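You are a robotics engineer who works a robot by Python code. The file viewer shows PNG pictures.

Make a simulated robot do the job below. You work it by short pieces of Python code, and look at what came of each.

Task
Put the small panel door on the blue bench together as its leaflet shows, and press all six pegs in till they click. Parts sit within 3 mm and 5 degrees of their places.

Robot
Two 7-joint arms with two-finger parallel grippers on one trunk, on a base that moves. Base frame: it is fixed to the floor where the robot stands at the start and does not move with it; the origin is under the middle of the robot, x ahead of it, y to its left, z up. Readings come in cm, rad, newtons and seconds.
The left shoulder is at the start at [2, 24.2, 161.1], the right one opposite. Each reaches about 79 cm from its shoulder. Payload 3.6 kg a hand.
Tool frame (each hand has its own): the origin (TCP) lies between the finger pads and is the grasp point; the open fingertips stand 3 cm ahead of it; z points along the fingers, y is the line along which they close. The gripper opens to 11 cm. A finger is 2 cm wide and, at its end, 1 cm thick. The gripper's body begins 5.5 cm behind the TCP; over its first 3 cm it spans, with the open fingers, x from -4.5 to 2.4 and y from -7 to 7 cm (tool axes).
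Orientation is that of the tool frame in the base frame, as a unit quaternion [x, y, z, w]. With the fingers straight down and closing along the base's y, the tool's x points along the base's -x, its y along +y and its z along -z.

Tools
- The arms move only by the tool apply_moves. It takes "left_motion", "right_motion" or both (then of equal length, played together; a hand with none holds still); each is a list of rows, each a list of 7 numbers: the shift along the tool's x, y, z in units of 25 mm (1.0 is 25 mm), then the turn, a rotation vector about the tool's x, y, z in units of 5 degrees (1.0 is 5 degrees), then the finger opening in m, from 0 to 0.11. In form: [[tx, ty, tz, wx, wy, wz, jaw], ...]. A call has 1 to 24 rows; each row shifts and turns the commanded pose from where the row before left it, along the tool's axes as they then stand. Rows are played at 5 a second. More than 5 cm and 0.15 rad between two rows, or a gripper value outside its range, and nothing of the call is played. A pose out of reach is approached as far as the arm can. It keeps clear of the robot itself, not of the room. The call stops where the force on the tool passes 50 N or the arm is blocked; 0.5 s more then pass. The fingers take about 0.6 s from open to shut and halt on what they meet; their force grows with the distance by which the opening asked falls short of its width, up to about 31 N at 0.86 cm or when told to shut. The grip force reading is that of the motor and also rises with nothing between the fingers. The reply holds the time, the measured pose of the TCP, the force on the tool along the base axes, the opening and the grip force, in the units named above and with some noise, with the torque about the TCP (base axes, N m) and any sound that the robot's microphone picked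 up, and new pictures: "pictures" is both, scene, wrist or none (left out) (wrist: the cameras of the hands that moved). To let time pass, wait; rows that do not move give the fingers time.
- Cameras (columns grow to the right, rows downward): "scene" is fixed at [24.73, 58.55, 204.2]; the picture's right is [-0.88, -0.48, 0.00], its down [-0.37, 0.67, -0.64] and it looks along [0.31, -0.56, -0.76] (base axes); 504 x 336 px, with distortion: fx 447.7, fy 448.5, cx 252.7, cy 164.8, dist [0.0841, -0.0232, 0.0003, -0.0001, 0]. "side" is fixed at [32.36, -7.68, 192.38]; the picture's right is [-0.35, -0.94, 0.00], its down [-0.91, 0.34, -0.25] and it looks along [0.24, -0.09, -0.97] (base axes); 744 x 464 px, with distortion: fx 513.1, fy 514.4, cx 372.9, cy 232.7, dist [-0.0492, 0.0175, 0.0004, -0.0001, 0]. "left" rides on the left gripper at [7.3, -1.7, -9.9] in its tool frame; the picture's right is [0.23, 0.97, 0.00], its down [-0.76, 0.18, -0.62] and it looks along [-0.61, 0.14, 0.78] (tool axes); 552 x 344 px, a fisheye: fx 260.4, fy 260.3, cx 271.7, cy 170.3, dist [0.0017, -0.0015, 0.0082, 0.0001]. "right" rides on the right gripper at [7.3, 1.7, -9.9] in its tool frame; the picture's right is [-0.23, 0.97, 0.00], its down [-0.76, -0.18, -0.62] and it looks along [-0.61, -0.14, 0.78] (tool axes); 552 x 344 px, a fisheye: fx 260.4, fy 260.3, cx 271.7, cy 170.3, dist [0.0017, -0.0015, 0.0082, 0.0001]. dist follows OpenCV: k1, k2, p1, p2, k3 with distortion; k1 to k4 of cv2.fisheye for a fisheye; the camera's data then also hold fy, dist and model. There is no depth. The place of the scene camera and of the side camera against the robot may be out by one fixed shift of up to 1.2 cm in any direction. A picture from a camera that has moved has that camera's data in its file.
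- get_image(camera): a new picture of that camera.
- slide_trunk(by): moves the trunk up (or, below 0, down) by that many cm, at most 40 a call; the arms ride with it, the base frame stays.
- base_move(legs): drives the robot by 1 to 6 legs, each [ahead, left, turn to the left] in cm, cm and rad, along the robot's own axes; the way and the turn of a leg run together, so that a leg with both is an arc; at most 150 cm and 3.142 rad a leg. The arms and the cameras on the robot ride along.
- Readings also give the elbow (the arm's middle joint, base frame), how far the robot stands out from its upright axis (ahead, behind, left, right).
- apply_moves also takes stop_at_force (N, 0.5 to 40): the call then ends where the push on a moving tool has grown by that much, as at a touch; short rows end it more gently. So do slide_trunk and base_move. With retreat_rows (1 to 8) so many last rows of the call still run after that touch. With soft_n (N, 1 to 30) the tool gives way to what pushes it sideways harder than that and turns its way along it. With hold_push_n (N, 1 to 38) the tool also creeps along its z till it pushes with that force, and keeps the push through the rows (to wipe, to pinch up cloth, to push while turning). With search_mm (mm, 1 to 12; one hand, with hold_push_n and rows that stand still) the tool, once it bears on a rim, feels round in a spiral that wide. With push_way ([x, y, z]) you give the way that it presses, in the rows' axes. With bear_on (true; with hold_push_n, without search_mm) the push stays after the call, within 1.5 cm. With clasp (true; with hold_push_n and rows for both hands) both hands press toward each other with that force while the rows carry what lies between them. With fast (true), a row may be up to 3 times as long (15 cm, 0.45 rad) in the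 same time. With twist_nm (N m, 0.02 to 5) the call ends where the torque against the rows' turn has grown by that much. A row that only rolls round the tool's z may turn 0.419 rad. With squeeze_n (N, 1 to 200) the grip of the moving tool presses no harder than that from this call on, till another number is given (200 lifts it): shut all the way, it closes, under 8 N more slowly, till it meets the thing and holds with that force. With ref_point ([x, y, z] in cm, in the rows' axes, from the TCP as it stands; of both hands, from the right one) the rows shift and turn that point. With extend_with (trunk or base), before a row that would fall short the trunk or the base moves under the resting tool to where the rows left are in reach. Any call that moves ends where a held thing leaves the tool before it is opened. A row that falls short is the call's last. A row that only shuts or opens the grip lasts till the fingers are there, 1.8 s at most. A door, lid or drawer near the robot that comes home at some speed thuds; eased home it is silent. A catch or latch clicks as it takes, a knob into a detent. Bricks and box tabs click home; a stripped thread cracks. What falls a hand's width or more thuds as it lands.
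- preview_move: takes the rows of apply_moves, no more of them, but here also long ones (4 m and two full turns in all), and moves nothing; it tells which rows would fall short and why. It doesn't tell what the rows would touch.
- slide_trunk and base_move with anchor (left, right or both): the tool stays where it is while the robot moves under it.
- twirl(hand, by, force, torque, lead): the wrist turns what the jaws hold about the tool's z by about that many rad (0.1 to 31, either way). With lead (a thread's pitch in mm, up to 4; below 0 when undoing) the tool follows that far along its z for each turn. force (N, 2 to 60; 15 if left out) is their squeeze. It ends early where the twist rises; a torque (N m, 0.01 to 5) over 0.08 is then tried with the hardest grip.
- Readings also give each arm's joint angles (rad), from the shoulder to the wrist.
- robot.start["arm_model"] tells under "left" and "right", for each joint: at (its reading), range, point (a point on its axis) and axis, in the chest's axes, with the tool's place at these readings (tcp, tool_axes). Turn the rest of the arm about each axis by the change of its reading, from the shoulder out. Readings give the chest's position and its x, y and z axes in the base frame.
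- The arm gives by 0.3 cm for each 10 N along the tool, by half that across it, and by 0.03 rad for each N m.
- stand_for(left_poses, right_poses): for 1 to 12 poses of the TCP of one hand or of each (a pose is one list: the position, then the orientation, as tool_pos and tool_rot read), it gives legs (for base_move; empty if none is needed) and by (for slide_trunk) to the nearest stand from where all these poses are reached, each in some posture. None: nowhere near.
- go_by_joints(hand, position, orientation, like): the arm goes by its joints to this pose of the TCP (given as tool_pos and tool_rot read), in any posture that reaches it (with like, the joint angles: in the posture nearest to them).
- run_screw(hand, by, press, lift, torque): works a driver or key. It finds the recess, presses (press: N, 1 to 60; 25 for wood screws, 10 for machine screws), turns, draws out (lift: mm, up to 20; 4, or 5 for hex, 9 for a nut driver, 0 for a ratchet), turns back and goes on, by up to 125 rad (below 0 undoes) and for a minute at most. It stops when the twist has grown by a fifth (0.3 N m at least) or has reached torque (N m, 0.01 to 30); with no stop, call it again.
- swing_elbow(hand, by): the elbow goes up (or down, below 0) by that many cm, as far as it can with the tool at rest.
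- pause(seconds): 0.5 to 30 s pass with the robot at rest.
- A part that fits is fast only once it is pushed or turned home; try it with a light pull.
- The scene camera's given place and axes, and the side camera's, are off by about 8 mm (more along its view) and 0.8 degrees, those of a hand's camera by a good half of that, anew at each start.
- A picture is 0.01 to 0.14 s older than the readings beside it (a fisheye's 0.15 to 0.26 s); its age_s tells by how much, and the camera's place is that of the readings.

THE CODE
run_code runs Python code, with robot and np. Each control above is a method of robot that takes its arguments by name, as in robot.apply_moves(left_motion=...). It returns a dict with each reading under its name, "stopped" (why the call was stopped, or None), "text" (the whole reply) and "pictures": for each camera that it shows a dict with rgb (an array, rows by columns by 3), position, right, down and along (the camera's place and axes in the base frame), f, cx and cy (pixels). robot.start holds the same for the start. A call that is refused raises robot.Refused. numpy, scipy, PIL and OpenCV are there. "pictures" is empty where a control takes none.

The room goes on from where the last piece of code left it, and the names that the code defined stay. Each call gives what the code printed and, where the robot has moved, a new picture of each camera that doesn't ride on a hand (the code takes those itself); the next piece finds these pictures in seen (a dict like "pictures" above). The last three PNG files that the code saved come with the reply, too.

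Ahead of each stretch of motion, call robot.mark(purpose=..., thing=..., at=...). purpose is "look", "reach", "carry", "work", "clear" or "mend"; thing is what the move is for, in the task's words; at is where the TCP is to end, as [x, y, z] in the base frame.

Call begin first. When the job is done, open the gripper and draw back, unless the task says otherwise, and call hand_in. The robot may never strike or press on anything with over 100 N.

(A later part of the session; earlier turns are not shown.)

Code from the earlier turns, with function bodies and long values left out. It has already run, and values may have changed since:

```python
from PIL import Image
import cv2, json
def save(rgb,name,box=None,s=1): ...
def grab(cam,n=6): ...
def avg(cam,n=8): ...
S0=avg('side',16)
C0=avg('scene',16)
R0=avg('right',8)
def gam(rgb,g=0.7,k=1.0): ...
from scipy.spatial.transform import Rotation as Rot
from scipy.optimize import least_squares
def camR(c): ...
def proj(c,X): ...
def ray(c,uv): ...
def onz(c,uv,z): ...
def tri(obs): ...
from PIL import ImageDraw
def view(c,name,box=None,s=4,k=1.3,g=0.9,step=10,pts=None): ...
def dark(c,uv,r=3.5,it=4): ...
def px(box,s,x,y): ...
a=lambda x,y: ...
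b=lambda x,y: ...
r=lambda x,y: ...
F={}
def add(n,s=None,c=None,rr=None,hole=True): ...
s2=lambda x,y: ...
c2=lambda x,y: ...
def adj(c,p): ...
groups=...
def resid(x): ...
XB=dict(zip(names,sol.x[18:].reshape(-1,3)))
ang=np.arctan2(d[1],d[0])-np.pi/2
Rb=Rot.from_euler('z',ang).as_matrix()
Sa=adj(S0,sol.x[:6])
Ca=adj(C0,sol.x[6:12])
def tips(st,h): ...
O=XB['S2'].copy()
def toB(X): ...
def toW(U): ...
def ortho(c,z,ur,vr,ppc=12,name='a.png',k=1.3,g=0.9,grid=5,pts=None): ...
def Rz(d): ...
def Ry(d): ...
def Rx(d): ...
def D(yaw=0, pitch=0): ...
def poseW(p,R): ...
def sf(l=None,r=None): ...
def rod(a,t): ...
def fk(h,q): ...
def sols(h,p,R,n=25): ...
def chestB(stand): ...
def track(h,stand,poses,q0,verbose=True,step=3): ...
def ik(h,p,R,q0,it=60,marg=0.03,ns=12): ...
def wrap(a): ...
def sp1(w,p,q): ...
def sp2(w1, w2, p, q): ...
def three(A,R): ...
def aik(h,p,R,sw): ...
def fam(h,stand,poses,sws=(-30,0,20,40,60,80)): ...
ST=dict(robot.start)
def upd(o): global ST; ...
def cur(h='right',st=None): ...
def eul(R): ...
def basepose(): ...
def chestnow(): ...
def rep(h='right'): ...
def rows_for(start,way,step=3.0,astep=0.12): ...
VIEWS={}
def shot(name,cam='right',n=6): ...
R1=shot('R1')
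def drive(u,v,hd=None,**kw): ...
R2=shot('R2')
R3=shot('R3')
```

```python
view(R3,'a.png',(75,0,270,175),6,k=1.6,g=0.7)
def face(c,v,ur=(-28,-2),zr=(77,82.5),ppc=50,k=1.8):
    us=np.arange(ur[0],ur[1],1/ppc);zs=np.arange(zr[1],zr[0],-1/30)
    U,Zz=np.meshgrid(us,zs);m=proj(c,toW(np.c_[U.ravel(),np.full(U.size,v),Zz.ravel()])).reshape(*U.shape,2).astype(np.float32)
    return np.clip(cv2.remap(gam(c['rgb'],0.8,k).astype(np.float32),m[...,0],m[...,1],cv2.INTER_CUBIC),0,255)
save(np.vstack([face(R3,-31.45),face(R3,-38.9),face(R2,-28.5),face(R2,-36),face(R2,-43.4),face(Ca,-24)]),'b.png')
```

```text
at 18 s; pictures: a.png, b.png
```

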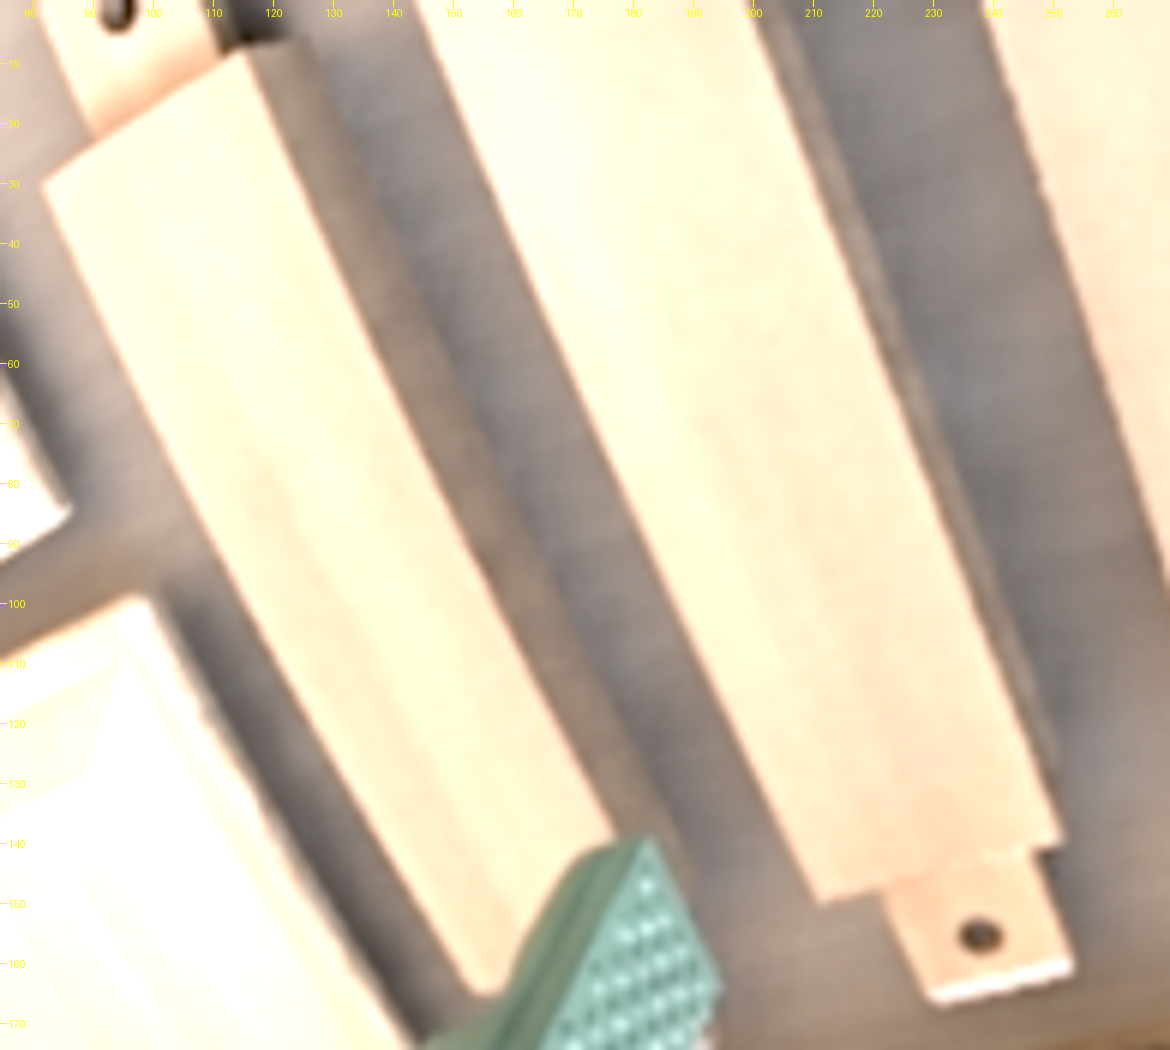

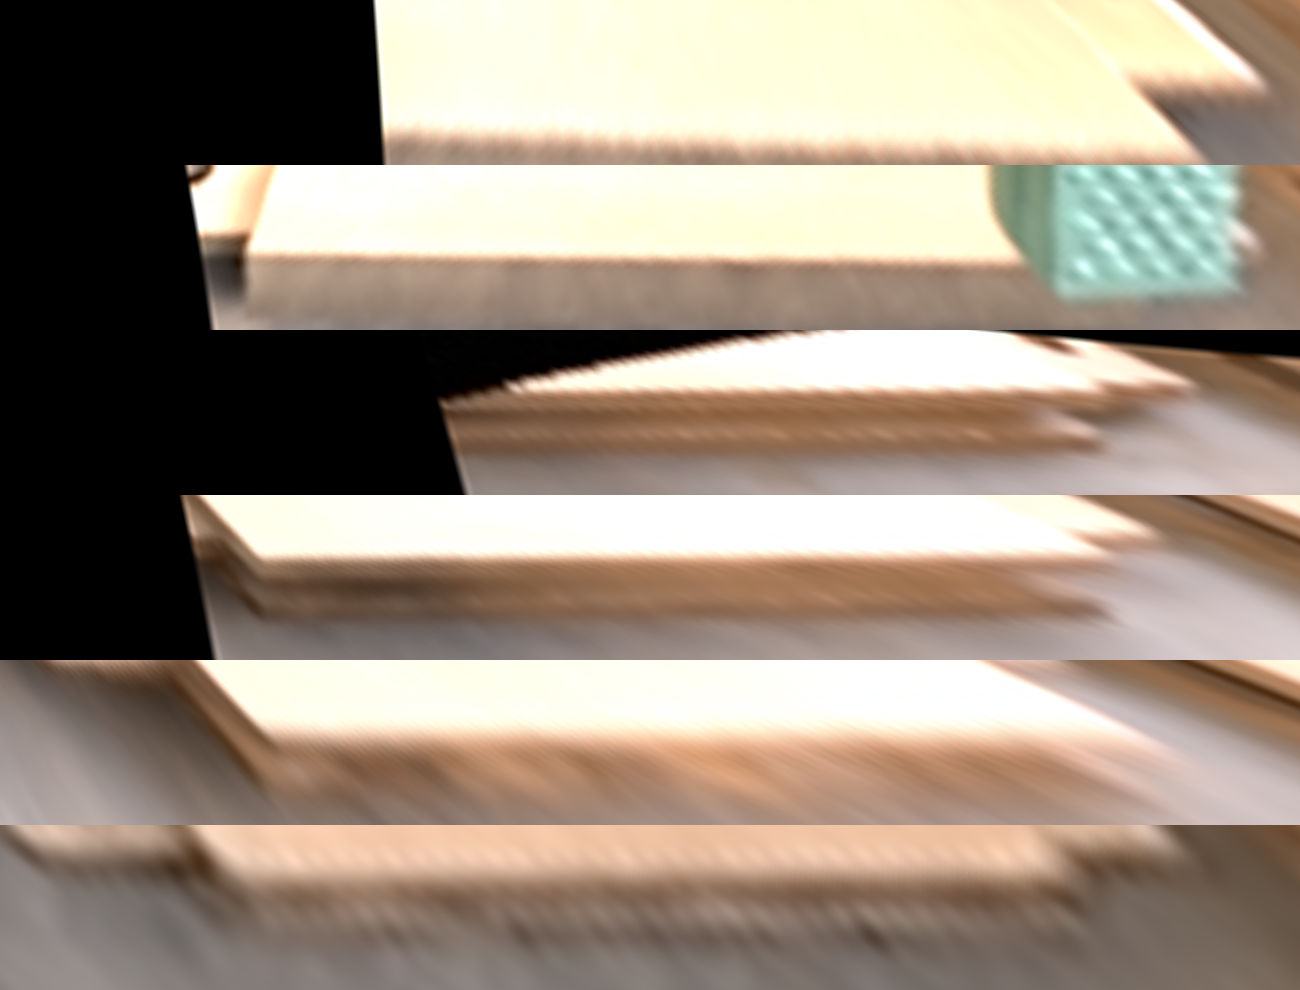

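```python
for n,c in VIEWS.items():
    p,q=c['tool'];R=Rot.from_quat(q).as_matrix();print(n,R.T@(c['position']-p),np.round(Rot.from_matrix(R.T@camR(c)).as_rotvec(degrees=True),2))
for i in range(4):
    x=robot.get_image(camera='right')['pictures']['right'];print(x['position'],x['along'].tolist())
view(R0,'a.png',(150,125,210,185),14,k=1.3,g=0.8)
view(R3,'b.png',(350,85,420,155),12,k=1.6,g=0.8)
def tool2w(c,pts):
    p,q=c['tool'];return p+np.array(pts)@Rot.from_quat(q).as_matrix().T
print(proj(R3,tool2w(R3,[[1,-5.5,3],[-1,-5.5,3],[1,5.5,3],[-1,5.5,3]])))
```

```text
R0 [ 7.14  1.77 -9.91] [-27.56 -34.48  98.78]
R1 [ 7.25  1.88 -9.94] [-27.33 -34.51  98.82]
R2 [ 7.18  1.69 -9.77] [-27.54 -34.71  98.69]
R3 [ 7.36  1.76 -9.87] [-27.42 -34.57  98.79]
[ 61.5  -19.41 102.81] [0.4991, -0.3716, -0.7829]
[ 61.5  -19.41 102.81] [0.4991, -0.3716, -0.7829]
[ 61.5  -19.41 102.81] [0.4991, -0.3716, -0.7829]
[ 61.5  -19.41 102.81] [0.4991, -0.3716, -0.7829]
[[178.43 138.97]
 [191.13 164.57]
 [364.05 100.39]
 [365.49 130.9 ]]
at 18 s; pictures: a.png, b.png
```

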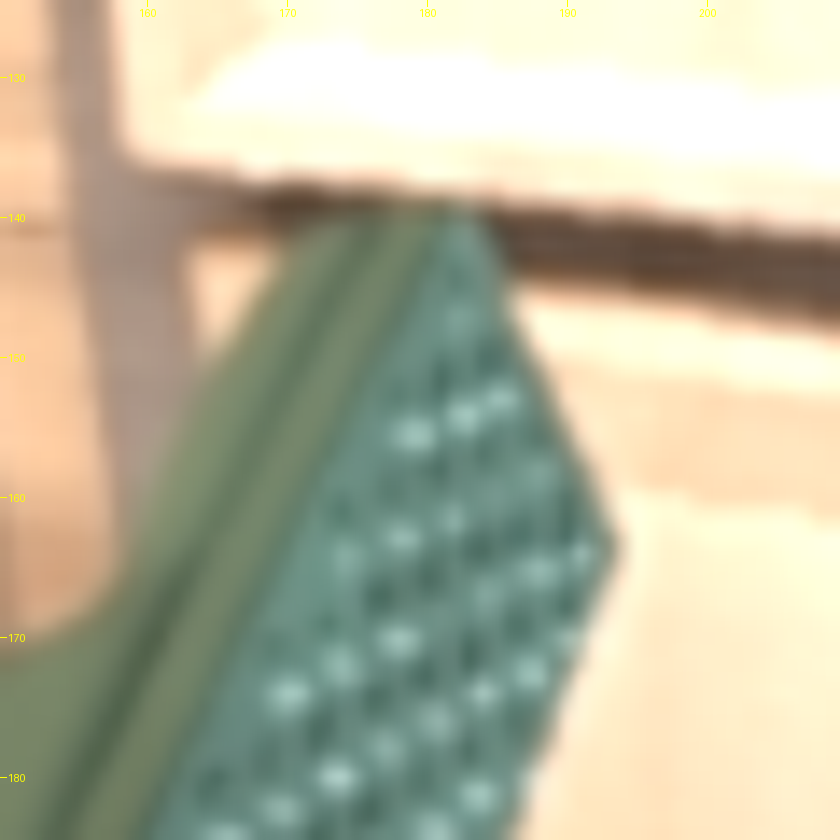

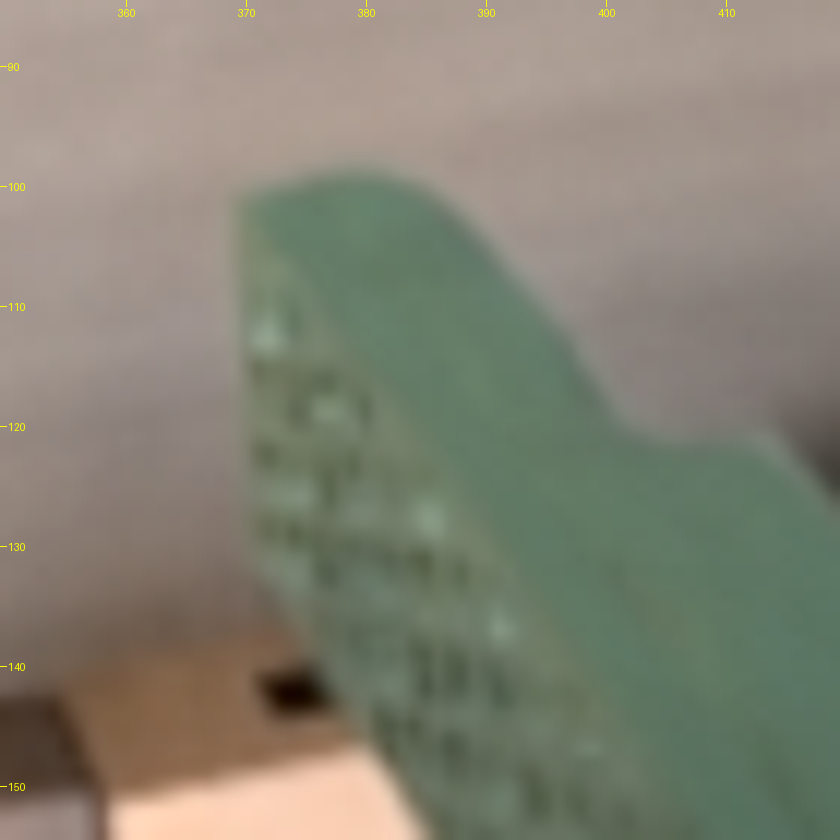

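```python
from scipy.sparse import lil_matrix
VIEWS['S']=S0;VIEWS['C']=C0
OBS={n:{('R0' if k=='R' else k):v for k,v in o.items()} for n,o in F.items()}
f26=lambda x,y:px((0,0),2.6,x,y)
def ob(n,vw,uv,rad=None):
    OBS.setdefault(n,{})[vw]=dark(VIEWS[vw],uv,rad) if rad else np.array(uv,float)
ob('C_near','R2',f26(1067,65),6.5);ob('C_far','R2',f26(1254,395),4.5);ob('B_far','R2',f26(1349,309),4.5)
ob('Cs1','R2',px((385,0),8.5,475,238));ob('Cs2','R2',px((385,0),8.5,205,483));ob('Bs2','R2',px((385,0),8.5,644,92))
ob('P2c','R2',f26(497,385));ob('P2d','R2',f26(805,26));ob('P2b','R2',f26(754,542))
ob('T3','R1',f26(1307,590),3);ob('P2c','R1',px((380,10),7,388,796))
ob('A_far','R3',f26(797,362),6.5);ob('B_far','R3',f26(620,405),6);ob('T1','R3',f26(792,486),5.5);ob('T3','R3',f26(236,589),3.5);ob('S2','R3',f26(1310,342),4)
ob('Cs1','R3',px((75,0),6,245,45));ob('Cs2','R3',px((75,0),6,42,183));ob('P2a','R3',f26(222,221));ob('P1d','R3',f26(255,258));ob('P1c','R3',f26(62,368))
HE_t=np.array([7.27,1.74,-9.88]);HE_R=Rot.from_rotvec([-27.46,-34.57,98.77],degrees=True).as_matrix()
TIP3=np.array([[1,-5.5,3],[-1,-5.5,3],[1,5.5,3],[-1,5.5,3.]]);TIP2=np.array([(182.6,138.5),(194,163.5),(369,101),(370,131)])
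def adjh(c,p):
    d=dict(c);R0_=camR(c);R=R0_@Rot.from_rotvec(np.radians(p[3:6])).as_matrix()
    d['position']=np.array(c['position'])+R0_@p[:3];d['right'],d['down'],d['along']=R.T
    return d
CT=dict(R0);CT['position']=HE_t;CT['right'],CT['down'],CT['along']=HE_R.T
CAL=np.zeros(18);EXTRA=[]
def bundle(show=True):
    global CAL,XB,Sa,Ca,VN
    names=[n for n in OBS if len(OBS[n])>1];hv=sorted({k for n in names for k in OBS[n] if k[0]=='R'})
    X0=np.array([XB[n] if n in XB else tri([(VIEWS[k],v) for k,v in OBS[n].items()])[0] for n in names]);m=18+6*len(hv)
    by={}
    for j,n in enumerate(names):
        for k,v in OBS[n].items():
            sg=0.15 if (n[0] in 'TS' or '_' in n) else (0.25 if n[0]=='p' else 0.7)
            by.setdefault(k,[]).append((j,v,sg*(1.7 if k[0]=='R' else 1)))
    by={k:[np.array(z) for z in zip(*v)] for k,v in by.items()}
    def cam_(x,k):
        if k[0]=='S': return adj(S0,x[:6])
        if k[0]=='C': return adj(C0,x[6:12])
        i=hv.index(k);return adj(adjh(VIEWS[k],x[12:18]),x[18+6*i:24+6*i])
    def res(x):
        X=x[m:].reshape(-1,3);out=[]
        for k,(j,v,sg) in by.items(): out.append(((proj(cam_(x,k),X[j])-v)/sg[:,None]).ravel())
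        for g in groups:
            z=np.array([X[names.index(n),2] for n in g if n in names]); out.append((z-z.mean())/0.03)
        out.append(((proj(adjh(CT,x[12:18]),TIP3)-TIP2)/0.8).ravel())
        out.append(x[:18]/np.repeat([.8,.5,.8,.5,.3,.35],3));out.append(x[18:m]/np.tile(np.repeat([.05,.08],3),len(hv)))
        for f in EXTRA: out.append(np.atleast_1d(f(dict(zip(names,X)))))
        return np.concatenate(out)
    s=least_squares(res,np.r_[CAL,np.zeros(m-18),X0.ravel()],loss='soft_l1',f_scale=2)
    CAL=s.x[:18];XB=dict(zip(names,s.x[m:].reshape(-1,3)));Sa=adj(S0,CAL[:6]);Ca=adj(C0,CAL[6:12]);VN=dict(zip(hv,s.x[18:m].reshape(-1,6)))
    print('cost',s.cost,len(s.fun)-len(s.x));print(CAL.reshape(3,6));print(VN)
    if show:
        for n in names:
            if show is True or n in show: print(n,toB(XB[n]),{k:np.round(proj(cam_(s.x,k),XB[n])[0]-v,1).tolist() for k,v in OBS[n].items()})
def cal(c):
    if c['model']=='fisheye': return adjh(c,CAL[12:18])
    return adj(c,CAL[:6] if c['rgb'].shape[1]==744 else CAL[6:12])
bundle()
```

```text
cost 42.57653795124001 156
[[-0.68  0.96  0.73  0.43 -0.26  0.37]
 [-0.53  0.96  0.88 -0.07  0.41  0.68]
 [-0.28 -0.02  0.01  0.22  0.05 -0.2 ]]
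{'R0': array([ 0.01,  0.03,  0.02,  0.01, -0.06,  0.18]), 'R1': array([-0.01, -0.04,  0.  , -0.04,  0.01, -0.08]), 'R2': array([ 0.04,  0.13, -0.02,  0.11,  0.01,  0.14]), 'R3': array([-0.04, -0.11, -0.01, -0.01,  0.04, -0.54])}
A_far [ -4.2  -25.86  79.57] {'S': [-0.0, -0.0], 'C': [-0.0, -0.0], 'R0': [0.2, 0.1], 'R3': [-0.1, 0.0]}
B_far [ -4.07 -33.43  79.58] {'S': [0.0, -0.1], 'C': [-0.1, -0.0], 'R0': [0.1, -0.4], 'R2': [-0.0, -0.2], 'R3': [-0.1, 0.1]}
C_far [ -4.13 -41.    79.57] {'S': [0.1, -0.0], 'C': [0.0, 0.0], 'R0': [0.0, 0.3], 'R2': [0.0, -0.2]}
A_near [-25.22 -25.96  79.58] {'S': [-0.1, -0.1], 'C': [0.1, 0.0], 'R0': [-0.1, -0.1]}
B_near [-25.13 -33.58  79.58] {'S': [0.0, -0.0], 'C': [-0.0, 0.0], 'R0': [-0.0, -0.0]}
C_near [-25.17 -41.1   79.57] {'S': [-0.1, 0.0], 'C': [0.3, 0.1], 'R0': [-0.2, -0.0], 'R2': [0.2, 0.1]}
T1 [  1.65 -27.24  80.3 ] {'S': [0.1, 0.1], 'C': [-0.1, -0.1], 'R3': [0.0, -0.0]}
T2 [  1.74 -45.19  80.3 ] {'S': [0.0, 0.1], 'C': [-0.1, -0.0], 'R0': [0.1, 0.1]}
T3 [  1.84 -63.12  80.31] {'S': [-0.0, -0.1], 'C': [-0.0, 0.0], 'R1': [-0.1, 0.1], 'R3': [0.0, -0.2]}
S1 [-0.08 18.67 80.3 ] {'S': [0.0, 0.0], 'C': [-0.0, -0.0]}
S2 [ 0.08  0.75 80.3 ] {'S': [-0.1, 0.0], 'C': [0.1, 0.1], 'R3': [-0.1, 0.1]}
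S3 [  0.26 -17.22  80.3 ] {'S': [-0.0, 0.0], 'C': [0.0, -0.1]}
p1 [-30.97 -23.77  85.54] {'S': [0.1, -0.0], 'C': [-0.1, 0.2]}
p2 [-31.41 -26.98  85.53] {'S': [0.0, 0.0], 'C': [-0.0, 0.0]}
p3 [-30.99 -30.5   85.53] {'S': [0.1, 0.1], 'C': [-0.1, -0.2], 'R0': [0.2, -0.1]}
p4 [-31.38 -34.33  85.53] {'S': [-0.1, 0.1], 'C': [-0.1, 0.0], 'R0': [-0.2, 0.0]}
p5 [-31.49 -37.72  85.53] {'S': [0.1, 0.1], 'C': [-0.0, 0.0], 'R0': [0.1, 0.1]}
p6 [-30.82 -42.1   85.53] {'S': [-0.0, 0.0], 'C': [0.0, -0.2], 'R0': [0.0, -0.1]}
P1a [ -1.09 -46.65  79.4 ] {'S': [0.2, 0.0], 'C': [-0.2, 0.2]}
P1b [ -1.44 -65.13  79.4 ] {'S': [0.0, 0.1], 'C': [-0.1, -0.1]}
P1c [-16.22 -64.75  79.4 ] {'S': [-0.2, -0.0], 'C': [0.2, -0.3], 'R0': [-0.1, 0.9], 'R3': [-0.4, -0.4]}
P1d [-15.79 -46.27  79.4 ] {'S': [0.1, 0.1], 'C': [0.1, -0.2], 'R0': [0.1, 0.6], 'R3': [0.1, -0.3]}
P2a [-17.9  -47.05  79.4 ] {'S': [-0.1, 0.3], 'C': [-0.1, 0.1], 'R0': [-0.1, 0.1], 'R3': [-0.1, 0.4]}
P2b [-17.69 -65.61  79.4 ] {'S': [-0.3, 0.2], 'C': [-0.0, 0.1], 'R0': [-0.4, 0.3], 'R2': [-0.0, 0.3]}
P2c [-32.45 -65.63  79.4 ] {'C': [-0.1, -0.0], 'R0': [0.2, -0.3], 'R2': [0.5, -0.9], 'R1': [-0.8, 0.8]}
P2d [-32.56 -47.2   79.4 ] {'C': [-0.2, -0.1], 'R0': [0.2, 0.8], 'R2': [-0.5, -0.2]}
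Bs1 [-23.25 -31.24  80.3 ] {'S': [0.2, 0.0], 'C': [-0.2, -0.0], 'R0': [0.3, -0.0]}
Bs2 [-23.17 -35.86  80.3 ] {'S': [-0.1, 0.1], 'C': [0.4, 0.1], 'R0': [0.4, 0.6], 'R2': [-0.0, 0.2]}
As1 [-23.31 -23.72  80.3 ] {'S': [0.1, -0.0], 'C': [-0.2, 0.0], 'R0': [0.1, -0.3]}
As2 [-23.29 -28.27  80.3 ] {'S': [0.0, 0.1], 'C': [0.2, -0.1], 'R0': [0.4, 0.6]}
Cs1 [-23.27 -38.83  80.3 ] {'S': [-0.1, -0.2], 'C': [-0.1, -0.1], 'R0': [0.3, 0.2], 'R2': [-0.0, -0.2], 'R3': [-0.6, -0.0]}
Cs2 [-23.22 -43.37  80.3 ] {'S': [-0.1, -0.0], 'C': [0.2, -0.3], 'R0': [0.1, 0.2], 'R2': [0.1, 0.3], 'R3': [-0.1, -0.5]}
at 18 s; pictures: none, as the robot has not moved
```

```python
STAND={'R0':0,'R1':0,'R2':1,'R3':2};SPOS=[np.array([0,0,0.]),np.array([24.1,12.1,0]),np.array([24.4,11.9,0])]
SX=np.array([[O[0],O[1],np.degrees(ang)]]*3)
XB={n:toB(X) for n,X in XB.items()}
def camB(c,s):
    R=Rz(s[2]);d=dict(c);d['position']=(c['position']-np.array([s[0],s[1],0]))@R
    for k in('right','down','along'): d[k]=np.array(c[k])@R
    return d
def setstand():
    global O,ang,Rb
    s=SX[-1];O=np.array([s[0],s[1],0]);ang=np.radians(s[2]);Rb=Rz(s[2])
def newstand():
    global SX
    SX=np.r_[SX,SX[-1:]];x,y,_=ST['robot x, y, heading'];SPOS.append(np.array([x,y,0.]))
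def shot(name,cam='right',n=6):
    c=avg(cam,n);c['tool']=(np.array(ST['right_tool_pos']),np.array(ST['right_tool_rot']));c['open']=ST['right_opening'];c['stand']=len(SX)-1;STAND[name]=len(SX)-1;VIEWS[name]=c;return c
for k,v in STAND.items(): VIEWS[k]['stand']=v
def bundle(show=True):
    global CAL,XB,Sa,Ca,VN,SX
    names=[n for n in OBS if len(OBS[n])>1];hv=sorted({k for n in names for k in OBS[n] if k[0]=='R'})
    X0=np.array([XB[n] if n in XB else tri([(cal(VIEWS[k]),v) for k,v in OBS[n].items()])[0] for n in names]);m0=18+SX.size;m=m0+6*len(hv)
    by={}
    for j,n in enumerate(names):
        for k,v in OBS[n].items():
            sg=0.12 if (n[0] in 'TS' or '_' in n) else (0.25 if n[0]=='p' else 0.5)
            by.setdefault(k,[]).append((j,v,sg*(2 if k[0]=='R' else 1)))
    by={k:[np.array(z) for z in zip(*v)] for k,v in by.items()}
    gi=[[names.index(n) for n in g if n in names] for g in groups]
    def cam_(x,k):
        sx=x[18:m0].reshape(-1,3)
        if k[0]=='S': return camB(adj(S0,x[:6]),sx[0])
        if k[0]=='C': return camB(adj(C0,x[6:12]),sx[0])
        i=hv.index(k);return camB(adj(adjh(VIEWS[k],x[12:18]),x[m0+6*i:m0+6+6*i]),sx[STAND[k]])
    def res(x):
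        X=x[m:].reshape(-1,3);out=[];sx=x[18:m0].reshape(-1,3);XD=dict(zip(names,X))
        for k,(j,v,sg) in by.items(): out.append(((proj(cam_(x,k),X[j])-v)/sg[:,None]).ravel())
        for g in gi:
            z=X[g,2]; out.append((z-z.mean())/0.03)
        out.append(((proj(adjh(CT,x[12:18]),TIP3)-TIP2)/0.8).ravel())
        out.append(x[:18]/np.repeat([.8,.5,.8,.5,.3,.35],3));out.append(x[m0:m]/np.tile(np.repeat([.05,.08],3),len(hv)))
        out.append(np.r_[XD['S2'][:2],XD['S1'][0]-XD['S3'][0]]/0.02)
        for i in range(1,len(sx)):
            f=lambda s:(SPOS[i]-np.array([s[0],s[1],0]))@Rz(s[2])
            out.append(np.r_[(f(sx[i])-f(sx[i-1]))[:2]/0.5,(sx[i,2]-sx[i-1,2])/0.6])
        for f in EXTRA: out.append(np.atleast_1d(f(XD,sx)))
        return np.concatenate(out)
    s=least_squares(res,np.r_[CAL,SX.ravel(),np.zeros(m-m0),X0.ravel()],loss='soft_l1',f_scale=2,max_nfev=15)
    CAL=s.x[:18];SX=s.x[18:m0].reshape(-1,3);XB=dict(zip(names,s.x[m:].reshape(-1,3)));Sa=cam_(s.x,'S');Ca=cam_(s.x,'C');VN=dict(zip(hv,s.x[m0:m].reshape(-1,6)));setstand()
    print('cost',s.cost,len(s.fun)-len(s.x));print(CAL.reshape(3,6));print(SX);print(VN)
    if show:
        for n in names:
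            if show is True or n in show: print(n,XB[n],{k:np.round(proj(cam_(s.x,k),XB[n])[0]-v,1).tolist() for k,v in OBS[n].items()})
def cal(c):
    if c['model']=='fisheye': return camB(adjh(c,CAL[12:18]),SX[c.get('stand',-1)])
    return camB(adj(c,CAL[:6] if c['rgb'].shape[1]==744 else CAL[6:12]),SX[0])
def ortho(c,z,ur,vr,ppc=12,name='a.png',k=1.3,g=0.9,grid=5,pts=None):
    us=np.arange(ur[1],ur[0],-1/ppc);vs=np.arange(vr[1],vr[0],-1/ppc)
    V,U=np.meshgrid(vs,us);Pw=np.c_[U.ravel(),V.ravel(),np.full(U.size,z)]
    m=proj(c,Pw).reshape(*U.shape,2).astype(np.float32)
    im=cv2.remap(gam(c['rgb'].astype(float),g,k).astype(np.float32),m[...,0],m[...,1],cv2.INTER_CUBIC)
    im=Image.fromarray(np.clip(im,0,255).astype(np.uint8));d=ImageDraw.Draw(im)
    for u in np.arange(np.ceil(ur[0]/grid)*grid,ur[1],grid):
        y=(ur[1]-u)*ppc;d.text((2,y-5),'%g'%u,fill=(255,255,0))
        for v in np.arange(np.ceil(vr[0]/grid)*grid,vr[1],grid):
            x=(vr[1]-v)*ppc;d.ellipse([x-1,y-1,x+1,y+1],fill=(0,255,255))
    for v in np.arange(np.ceil(vr[0]/grid)*grid,vr[1],grid):
        d.text(((vr[1]-v)*ppc-8,2),'%g'%v,fill=(255,255,0))
    if pts is not None:
        for p in pts:
            x=(vr[1]-p[1])*ppc;y=(ur[1]-p[0])*ppc;d.line([x-5,y,x+5,y],fill=(0,255,0));d.line([x,y-5,x,y+5],fill=(0,255,0))
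    if name: im.save(name)
    return im
bundle()
ortho(cal(R3),80.5,(-20,6),(-40,8),30,'a.png')
```

```text
cost 45.394285420994706 156
[[-0.5   0.86  0.1   0.43 -0.22  0.06]
 [-0.23  0.4   0.29 -0.01  0.36  0.41]
 [-0.25 -0.03  0.09  0.23 -0.04 -0.13]]
[[ 88.03  -2.85 -21.51]
 [ 88.05  -3.13 -21.54]
 [ 88.09  -2.28 -20.86]]
{'R0': array([-0.01,  0.04,  0.  ,  0.03,  0.  ,  0.1 ]), 'R1': array([-0.01, -0.02, -0.  , -0.02,  0.01, -0.03]), 'R2': array([-0.  ,  0.  , -0.02,  0.01,  0.03,  0.  ]), 'R3': array([ 0.  , -0.02, -0.02,  0.02,  0.01, -0.08])}
A_far [ -4.35 -26.19  79.66] {'S': [-0.0, 0.0], 'C': [0.0, -0.0], 'R0': [0.1, 0.1], 'R3': [-0.0, 0.0]}
B_far [ -4.28 -33.7   79.68] {'S': [0.0, -0.1], 'C': [-0.1, 0.0], 'R0': [0.0, -0.4], 'R2': [-0.0, -0.0], 'R3': [-0.0, 0.0]}
C_far [ -4.36 -41.21  79.67] {'S': [0.0, -0.0], 'C': [0.0, 0.1], 'R0': [0.1, 0.2], 'R2': [-0.0, -0.0]}
A_near [-25.23 -26.15  79.67] {'S': [-0.1, -0.0], 'C': [0.0, 0.0], 'R0': [-0.1, -0.1]}
B_near [-25.18 -33.73  79.67] {'S': [0.0, 0.0], 'C': [-0.1, 0.0], 'R0': [0.0, -0.0]}
C_near [-25.25 -41.19  79.67] {'S': [-0.1, -0.0], 'C': [0.2, 0.1], 'R0': [-0.1, -0.0], 'R2': [0.1, 0.1]}
T1 [  1.46 -27.59  80.39] {'S': [0.1, 0.1], 'C': [-0.1, -0.0], 'R3': [0.1, 0.0]}
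T2 [  1.45 -45.41  80.39] {'S': [0.0, 0.0], 'C': [-0.1, -0.0], 'R0': [-0.0, 0.0]}
T3 [  1.44 -63.24  80.39] {'S': [-0.0, -0.1], 'C': [0.0, 0.0], 'R1': [-0.0, 0.0], 'R3': [-0.0, -0.1]}
S1 [ 0.08 18.05 80.36] {'S': [-0.0, -0.2], 'C': [-0.0, -0.1]}
S2 [ 0.02  0.15 80.43] {'S': [0.2, 0.1], 'C': [0.4, 0.0], 'R3': [-0.1, 0.0]}
S3 [  0.1  -17.62  80.41] {'S': [-0.1, 0.1], 'C': [0.1, 0.0]}
p1 [-30.92 -23.95  85.58] {'S': [0.1, 0.0], 'C': [-0.2, 0.2]}
p2 [-31.38 -27.14  85.58] {'S': [0.0, 0.0], 'C': [-0.1, 0.0]}
p3 [-30.99 -30.63  85.57] {'S': [0.1, 0.1], 'C': [-0.2, -0.2], 'R0': [0.2, -0.2]}
p4 [-31.39 -34.44  85.58] {'S': [-0.0, 0.1], 'C': [-0.1, -0.0], 'R0': [-0.2, -0.0]}
p5 [-31.52 -37.81  85.57] {'S': [0.1, 0.1], 'C': [-0.1, 0.0], 'R0': [0.1, 0.1]}
p6 [-30.88 -42.17  85.57] {'S': [-0.0, 0.0], 'C': [-0.1, -0.2], 'R0': [0.1, -0.2]}
P1a [ -1.3  -46.85  79.41] {'S': [0.0, -0.2], 'C': [-0.4, 0.2]}
P1b [ -1.74 -65.24  79.4 ] {'S': [-0.0, -0.2], 'C': [-0.3, -0.1]}
P1c [-16.45 -64.79  79.4 ] {'S': [-0.2, -0.1], 'C': [0.2, -0.3], 'R0': [-0.1, 0.5], 'R3': [-0.1, -0.3]}
P1d [-15.94 -46.4   79.41] {'S': [0.1, 0.0], 'C': [0.0, -0.1], 'R0': [0.1, 0.4], 'R3': [0.5, -0.2]}
P2a [-18.04 -47.18  79.41] {'S': [-0.1, 0.2], 'C': [-0.2, 0.1], 'R0': [-0.1, -0.1], 'R3': [0.2, 0.6]}
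P2b [-17.88 -65.65  79.4 ] {'S': [-0.2, -0.1], 'C': [-0.2, -0.0], 'R0': [-0.3, 0.2], 'R2': [-0.4, 0.1]}
P2c [-32.54 -65.65  79.41] {'C': [-0.2, -0.2], 'R0': [0.2, -0.2], 'R2': [0.4, -0.6], 'R1': [-0.8, 0.3]}
P2d [-32.59 -47.22  79.41] {'C': [-0.4, -0.1], 'R0': [0.4, 0.8], 'R2': [-0.8, -0.1]}
Bs1 [-23.29 -31.39  80.39] {'S': [0.1, 0.0], 'C': [-0.3, -0.0], 'R0': [0.4, -0.0]}
Bs2 [-23.23 -35.99  80.39] {'S': [-0.1, 0.0], 'C': [0.3, 0.0], 'R0': [0.5, 0.7], 'R2': [0.0, 0.2]}
As1 [-23.32 -23.92  80.39] {'S': [-0.0, 0.0], 'C': [-0.3, 0.1], 'R0': [0.2, -0.2]}
As2 [-23.31 -28.43  80.39] {'S': [-0.1, 0.1], 'C': [0.1, -0.1], 'R0': [0.4, 0.6]}
Cs1 [-23.36 -38.95  80.39] {'S': [-0.2, -0.2], 'C': [-0.1, -0.1], 'R0': [0.4, 0.2], 'R2': [-0.1, -0.3], 'R3': [-0.6, -0.0]}
Cs2 [-23.32 -43.45  80.39] {'S': [-0.1, -0.1], 'C': [0.1, -0.3], 'R0': [0.3, 0.2], 'R2': [-0.1, 0.3], 'R3': [-0.0, -0.5]}
at 18 s; pictures: a.png
```

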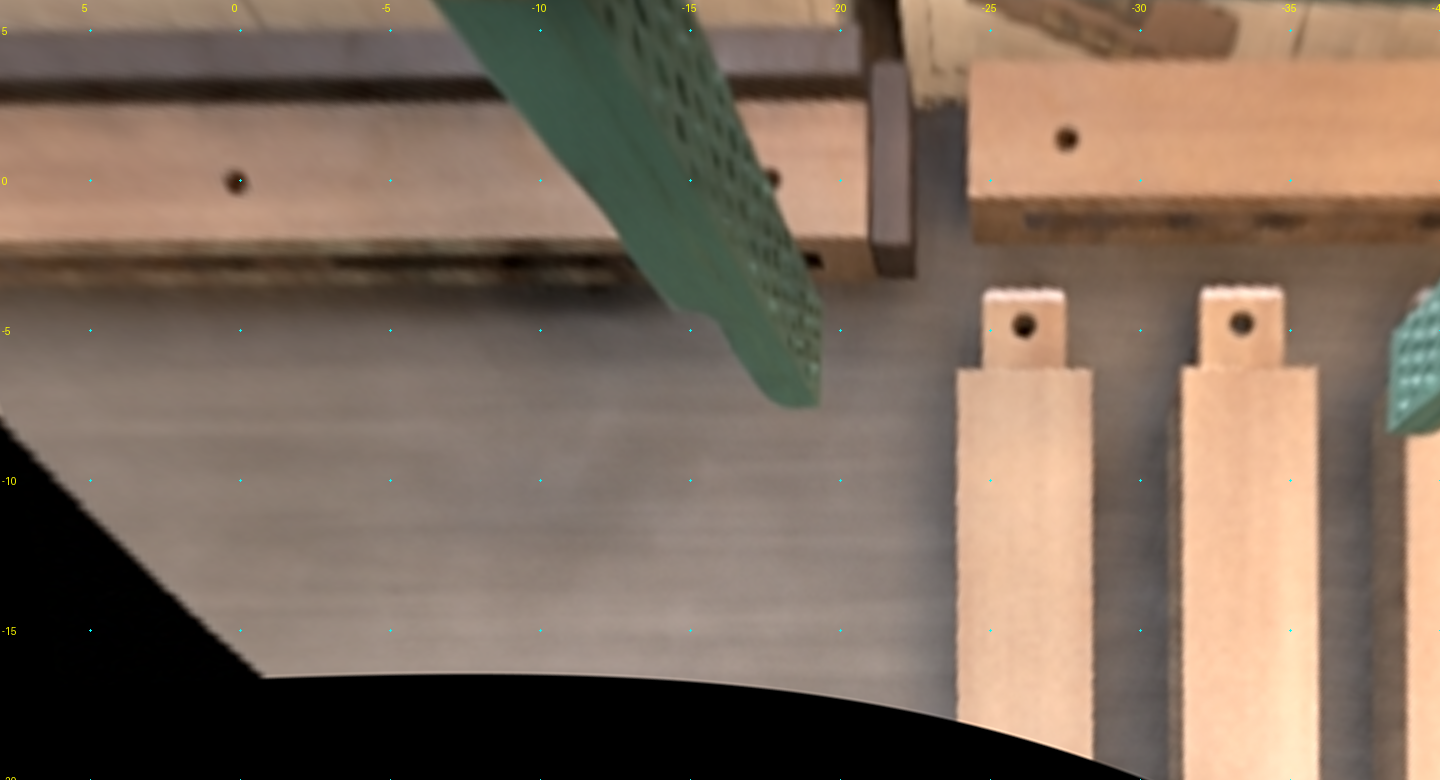

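```python
_ls=least_squares
def least_squares(f,x0,**kw):
    return _ls(f,x0,method='lm',x_scale=1.0,xtol=1e-6,ftol=1e-5) if kw.get('max_nfev')==15 else _ls(f,x0,**kw)
bundle(['A_far','A_near','S1','S2','S3','T1','T3'])
def go(way,step=3.0,astep=0.12,start=None,quiet=False,h='right',prev=True,**kw):
    rows=rows_for(start or cur(h),way,step,astep)
    if len(rows)>24: raise RuntimeError('rows %d'%len(rows))
    if prev:
        t=robot.preview_move(**{h+'_motion':rows})['text']
        if 'every row is in reach' not in t: raise RuntimeError(t)
    upd(robot.apply_moves(**{h+'_motion':rows},**kw))
    if not quiet: rep(h)
    return ST
def mark(purpose,thing,p): robot.mark(purpose=purpose,thing=thing,at=[float(x) for x in toW(p)])
pA=(XB['A_far']+XB['A_near'])/2
mark('reach','middle rail of the door',[pA[0],pA[1],81.6])
go([([pA[0],pA[1],85.5],D(0),6.6)])
R4=shot('R4');c=cal(R4)
view(c,'a.png',None,2.6,k=1.2,g=0.8,step=20,pts=proj(c,list(XB.values())))
```

```text
cost 20.54199240143488 156
[[-0.58  0.51 -0.29  0.54 -0.25 -0.06]
 [ 0.17 -0.19 -0.02  0.04  0.45  0.28]
 [-0.26  0.    0.03  0.29 -0.03 -0.11]]
[[ 87.92  -2.96 -21.47]
 [ 87.96  -3.1  -21.37]
 [ 88.06  -2.12 -20.57]]
{'R0': array([ 0.01,  0.01, -0.01,  0.01,  0.01,  0.02]), 'R1': array([-0.  , -0.02,  0.  , -0.02, -0.  , -0.03]), 'R2': array([-0.  ,  0.  ,  0.  ,  0.01,  0.01,  0.01]), 'R3': array([ 0.  , -0.  ,  0.01,  0.02, -0.  , -0.01])}
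A_far [ -4.53 -26.26  79.9 ] {'S': [-0.0, 0.0], 'C': [0.0, -0.0], 'R0': [0.0, 0.1], 'R3': [-0.0, -0.0]}
A_near [-25.29 -26.17  79.91] {'S': [-0.1, -0.0], 'C': [0.1, 0.0], 'R0': [-0.2, -0.0]}
T1 [  1.26 -27.68  80.59] {'S': [0.1, 0.1], 'C': [-0.1, -0.0], 'R3': [0.1, -0.0]}
T3 [  1.1  -63.11  80.59] {'S': [-0.0, -0.0], 'C': [0.0, 0.1], 'R1': [-0.0, 0.0], 'R3': [0.0, -0.1]}
S1 [-0.01 17.73 80.58] {'S': [0.0, 0.0], 'C': [-0.0, -0.0]}
S2 [-0.   -0.   80.58] {'S': [-0.0, -0.0], 'C': [0.1, 0.1], 'R3': [-0.0, 0.0]}
S3 [ -0.01 -17.76  80.58] {'S': [-0.0, 0.0], 'C': [0.0, -0.1]}
t 19.4 p [-15.01 -26.2   85.7 ] ypr [-0.16 -0.11 -0.02] F [-0.15 -0.16  0.5 ] T [ 0.01 -0.03 -0.02] open 6.59 grip 0.0 | stopped: None {"right joints allow a turn about the tool's z of": [1.571, -4.363]}
    q [-0.85  0.56  0.8   2.18  1.54 -1.9   1.38] elbow [-37.21 -44.5  106.63] base [-64.46  -9.27  55.12] chest [-62.26  -5.85 123.29]
at 19 s; pictures: scene, side, a.png
```

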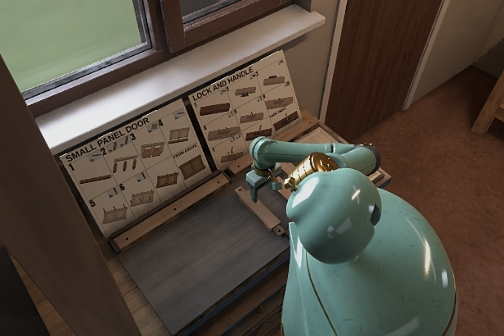

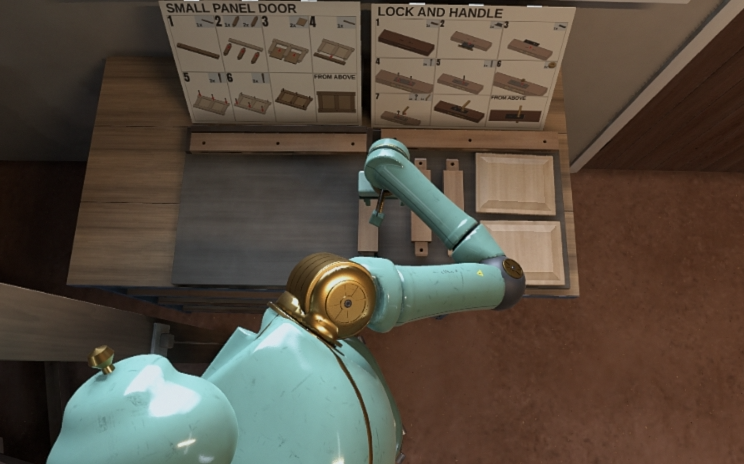

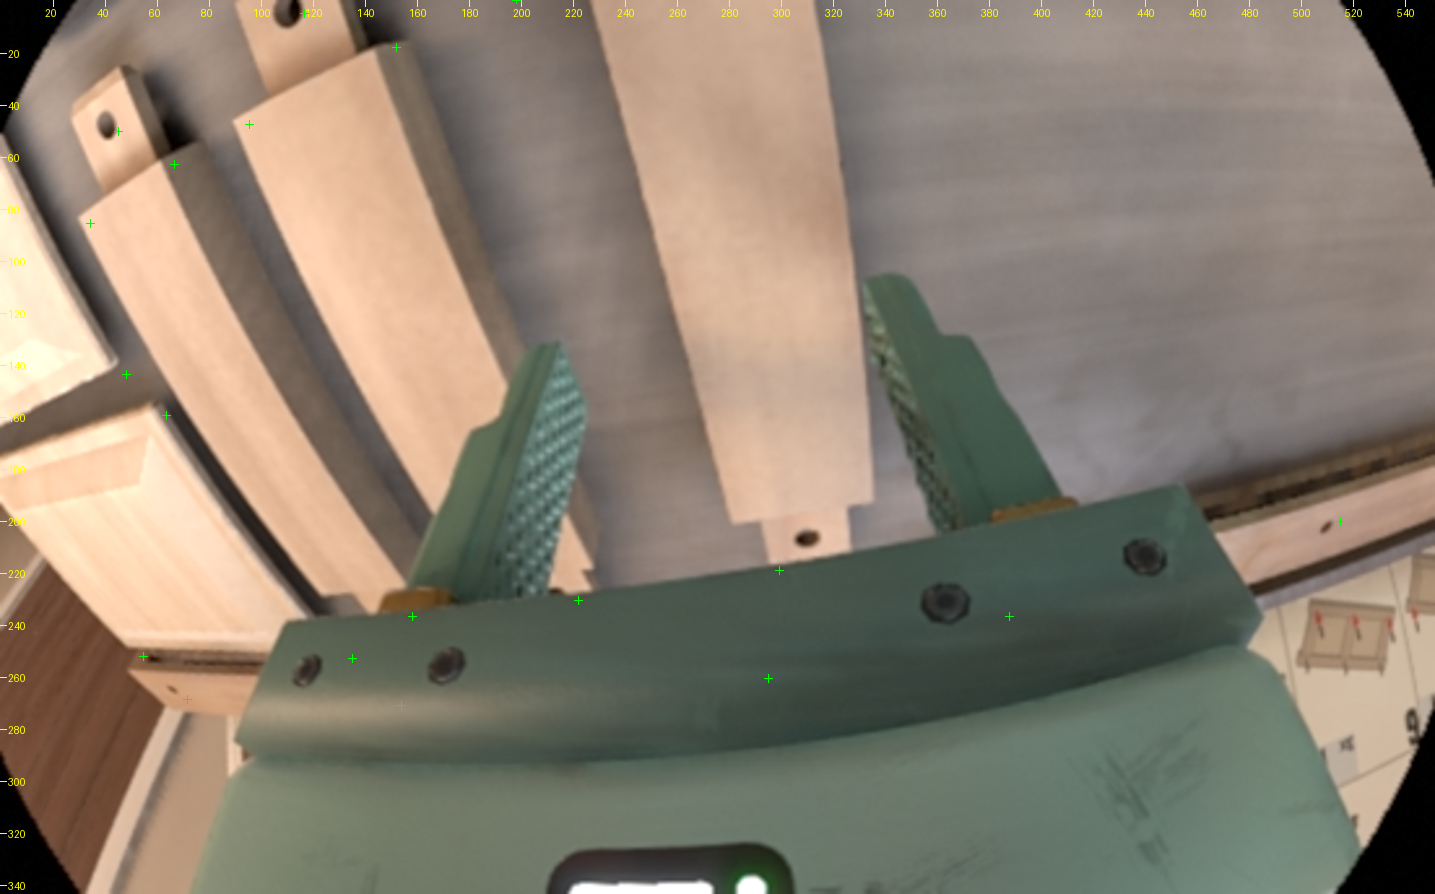

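```python
R4o=R4
R4=shot('R4');c=cal(R4);S2_=avg('side',6);C2_=avg('scene',6)
print(R4o['position'],R4['position'],R4o['along'],R4['along'],robot.get_image(camera='side')['text'])
view(c,'a.png',None,2.6,k=1.2,g=0.8,step=20,pts=proj(c,list(XB.values())))
ortho(cal(S2_),80.58,(-40,8),(-70,25),15,'b.png')
view(C2_,'c.png',(190,130,330,260),7)
```

```text
[ 58.62 -17.08  95.45] [ 58.62 -17.08  95.45] [ 0.51 -0.35 -0.78] [ 0.51 -0.35 -0.78] taken
at 19 s; pictures: a.png, b.png, c.png
```

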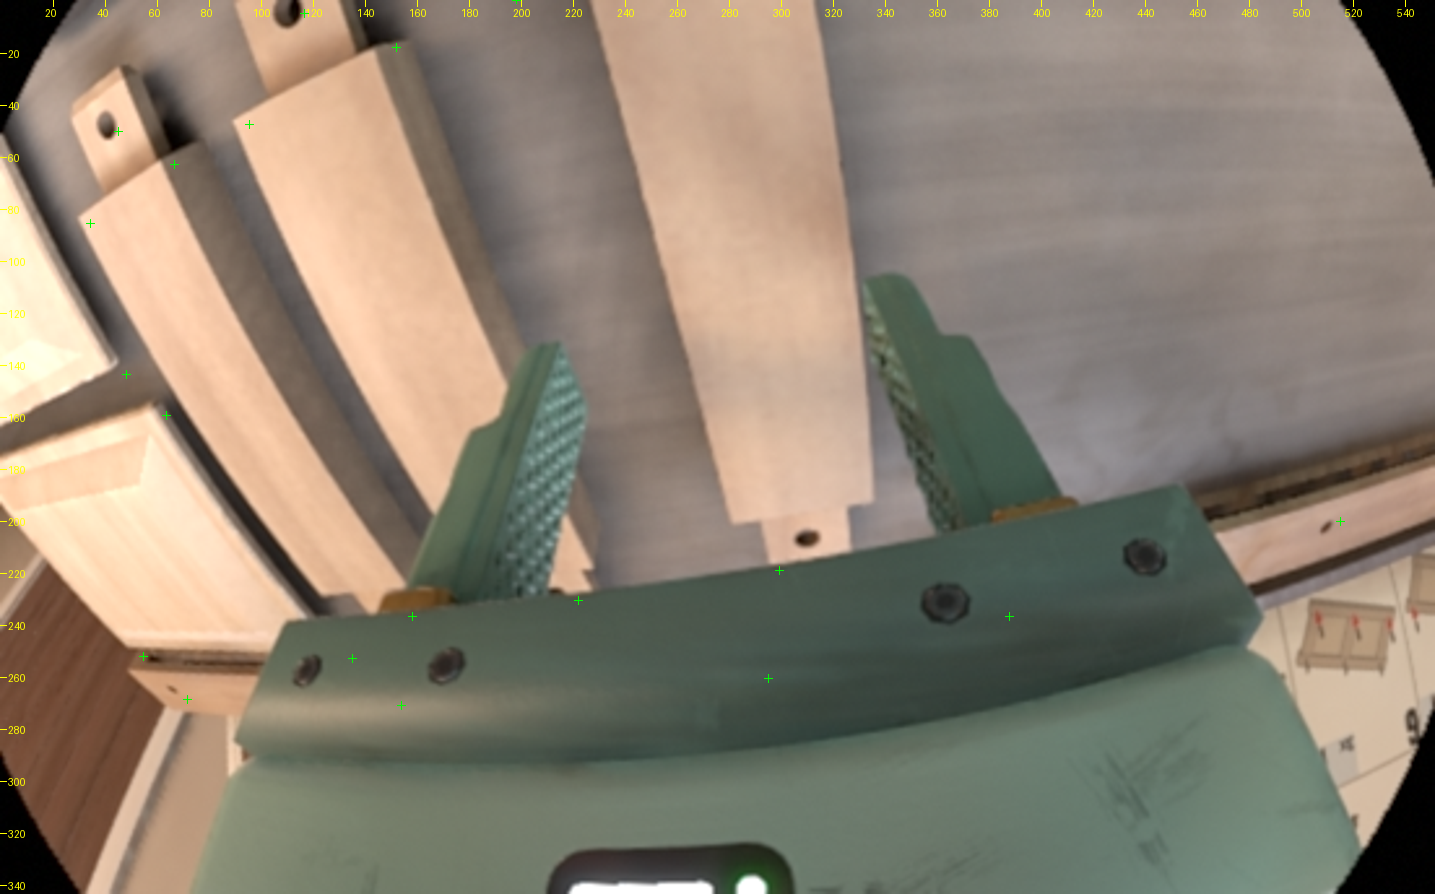

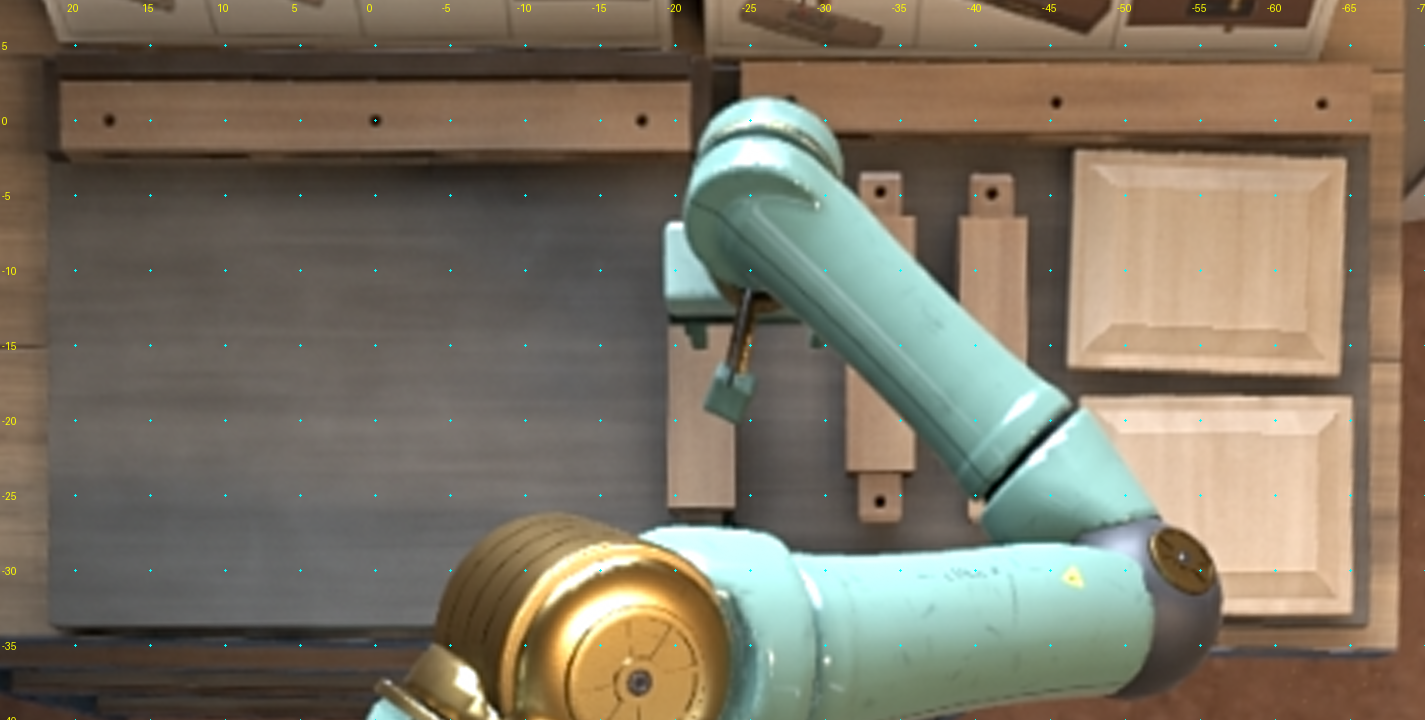

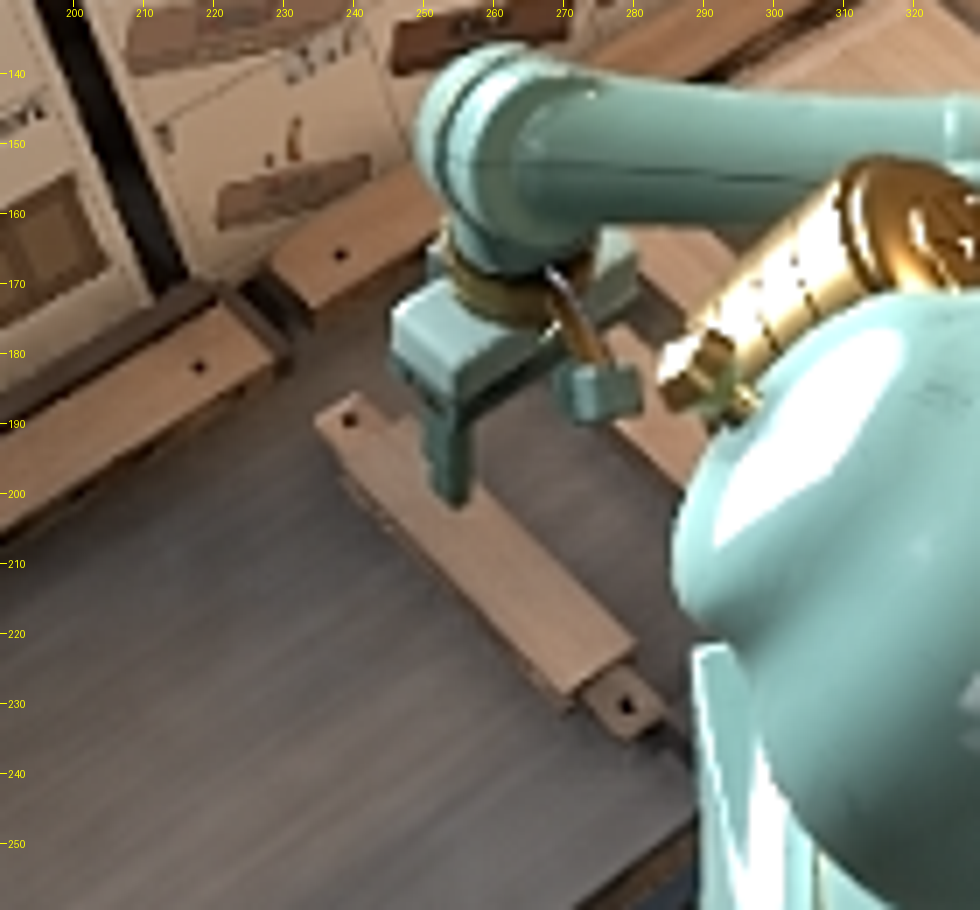

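```python
upd(robot.pause(seconds=0.5));rep()
R4=shot('R4');c=cal(R4);S2_=avg('side',6);C2_=avg('scene',6)
print(R4['position'],R4['age_s'])
view(c,'a.png',None,2.6,k=1.2,g=0.8,step=20,pts=proj(c,list(XB.values())))
cc=cal(C2_)
for uv in [(239,189),(278.7,230)]: print(onz(cc,dark(cc,uv,2.5),79.9))
```

```text
t 19.9 p [-15.02 -26.22  85.72] ypr [-0.27 -0.15  0.2 ] F [-0.46 -0.49 -1.  ] T [-0.   -0.02 -0.01] open 6.59 grip 0.1 | stopped: None {'left_mean force': [0.18, 0.18, -0.29], 'right_mean force': [0.13, 0.12, -0.01]}
    q [-0.85  0.56  0.8   2.18  1.54 -1.9   1.38] elbow [-37.48 -44.53 106.97] base [-64.46  -9.27  55.12] chest [-62.27  -5.85 123.29]
[ 58.61 -17.08  95.48] 0.192
[[ -4.43 -21.72  79.9 ]]
[[-29.05 -20.16  79.9 ]]
at 20 s; pictures: scene, side, a.png
```

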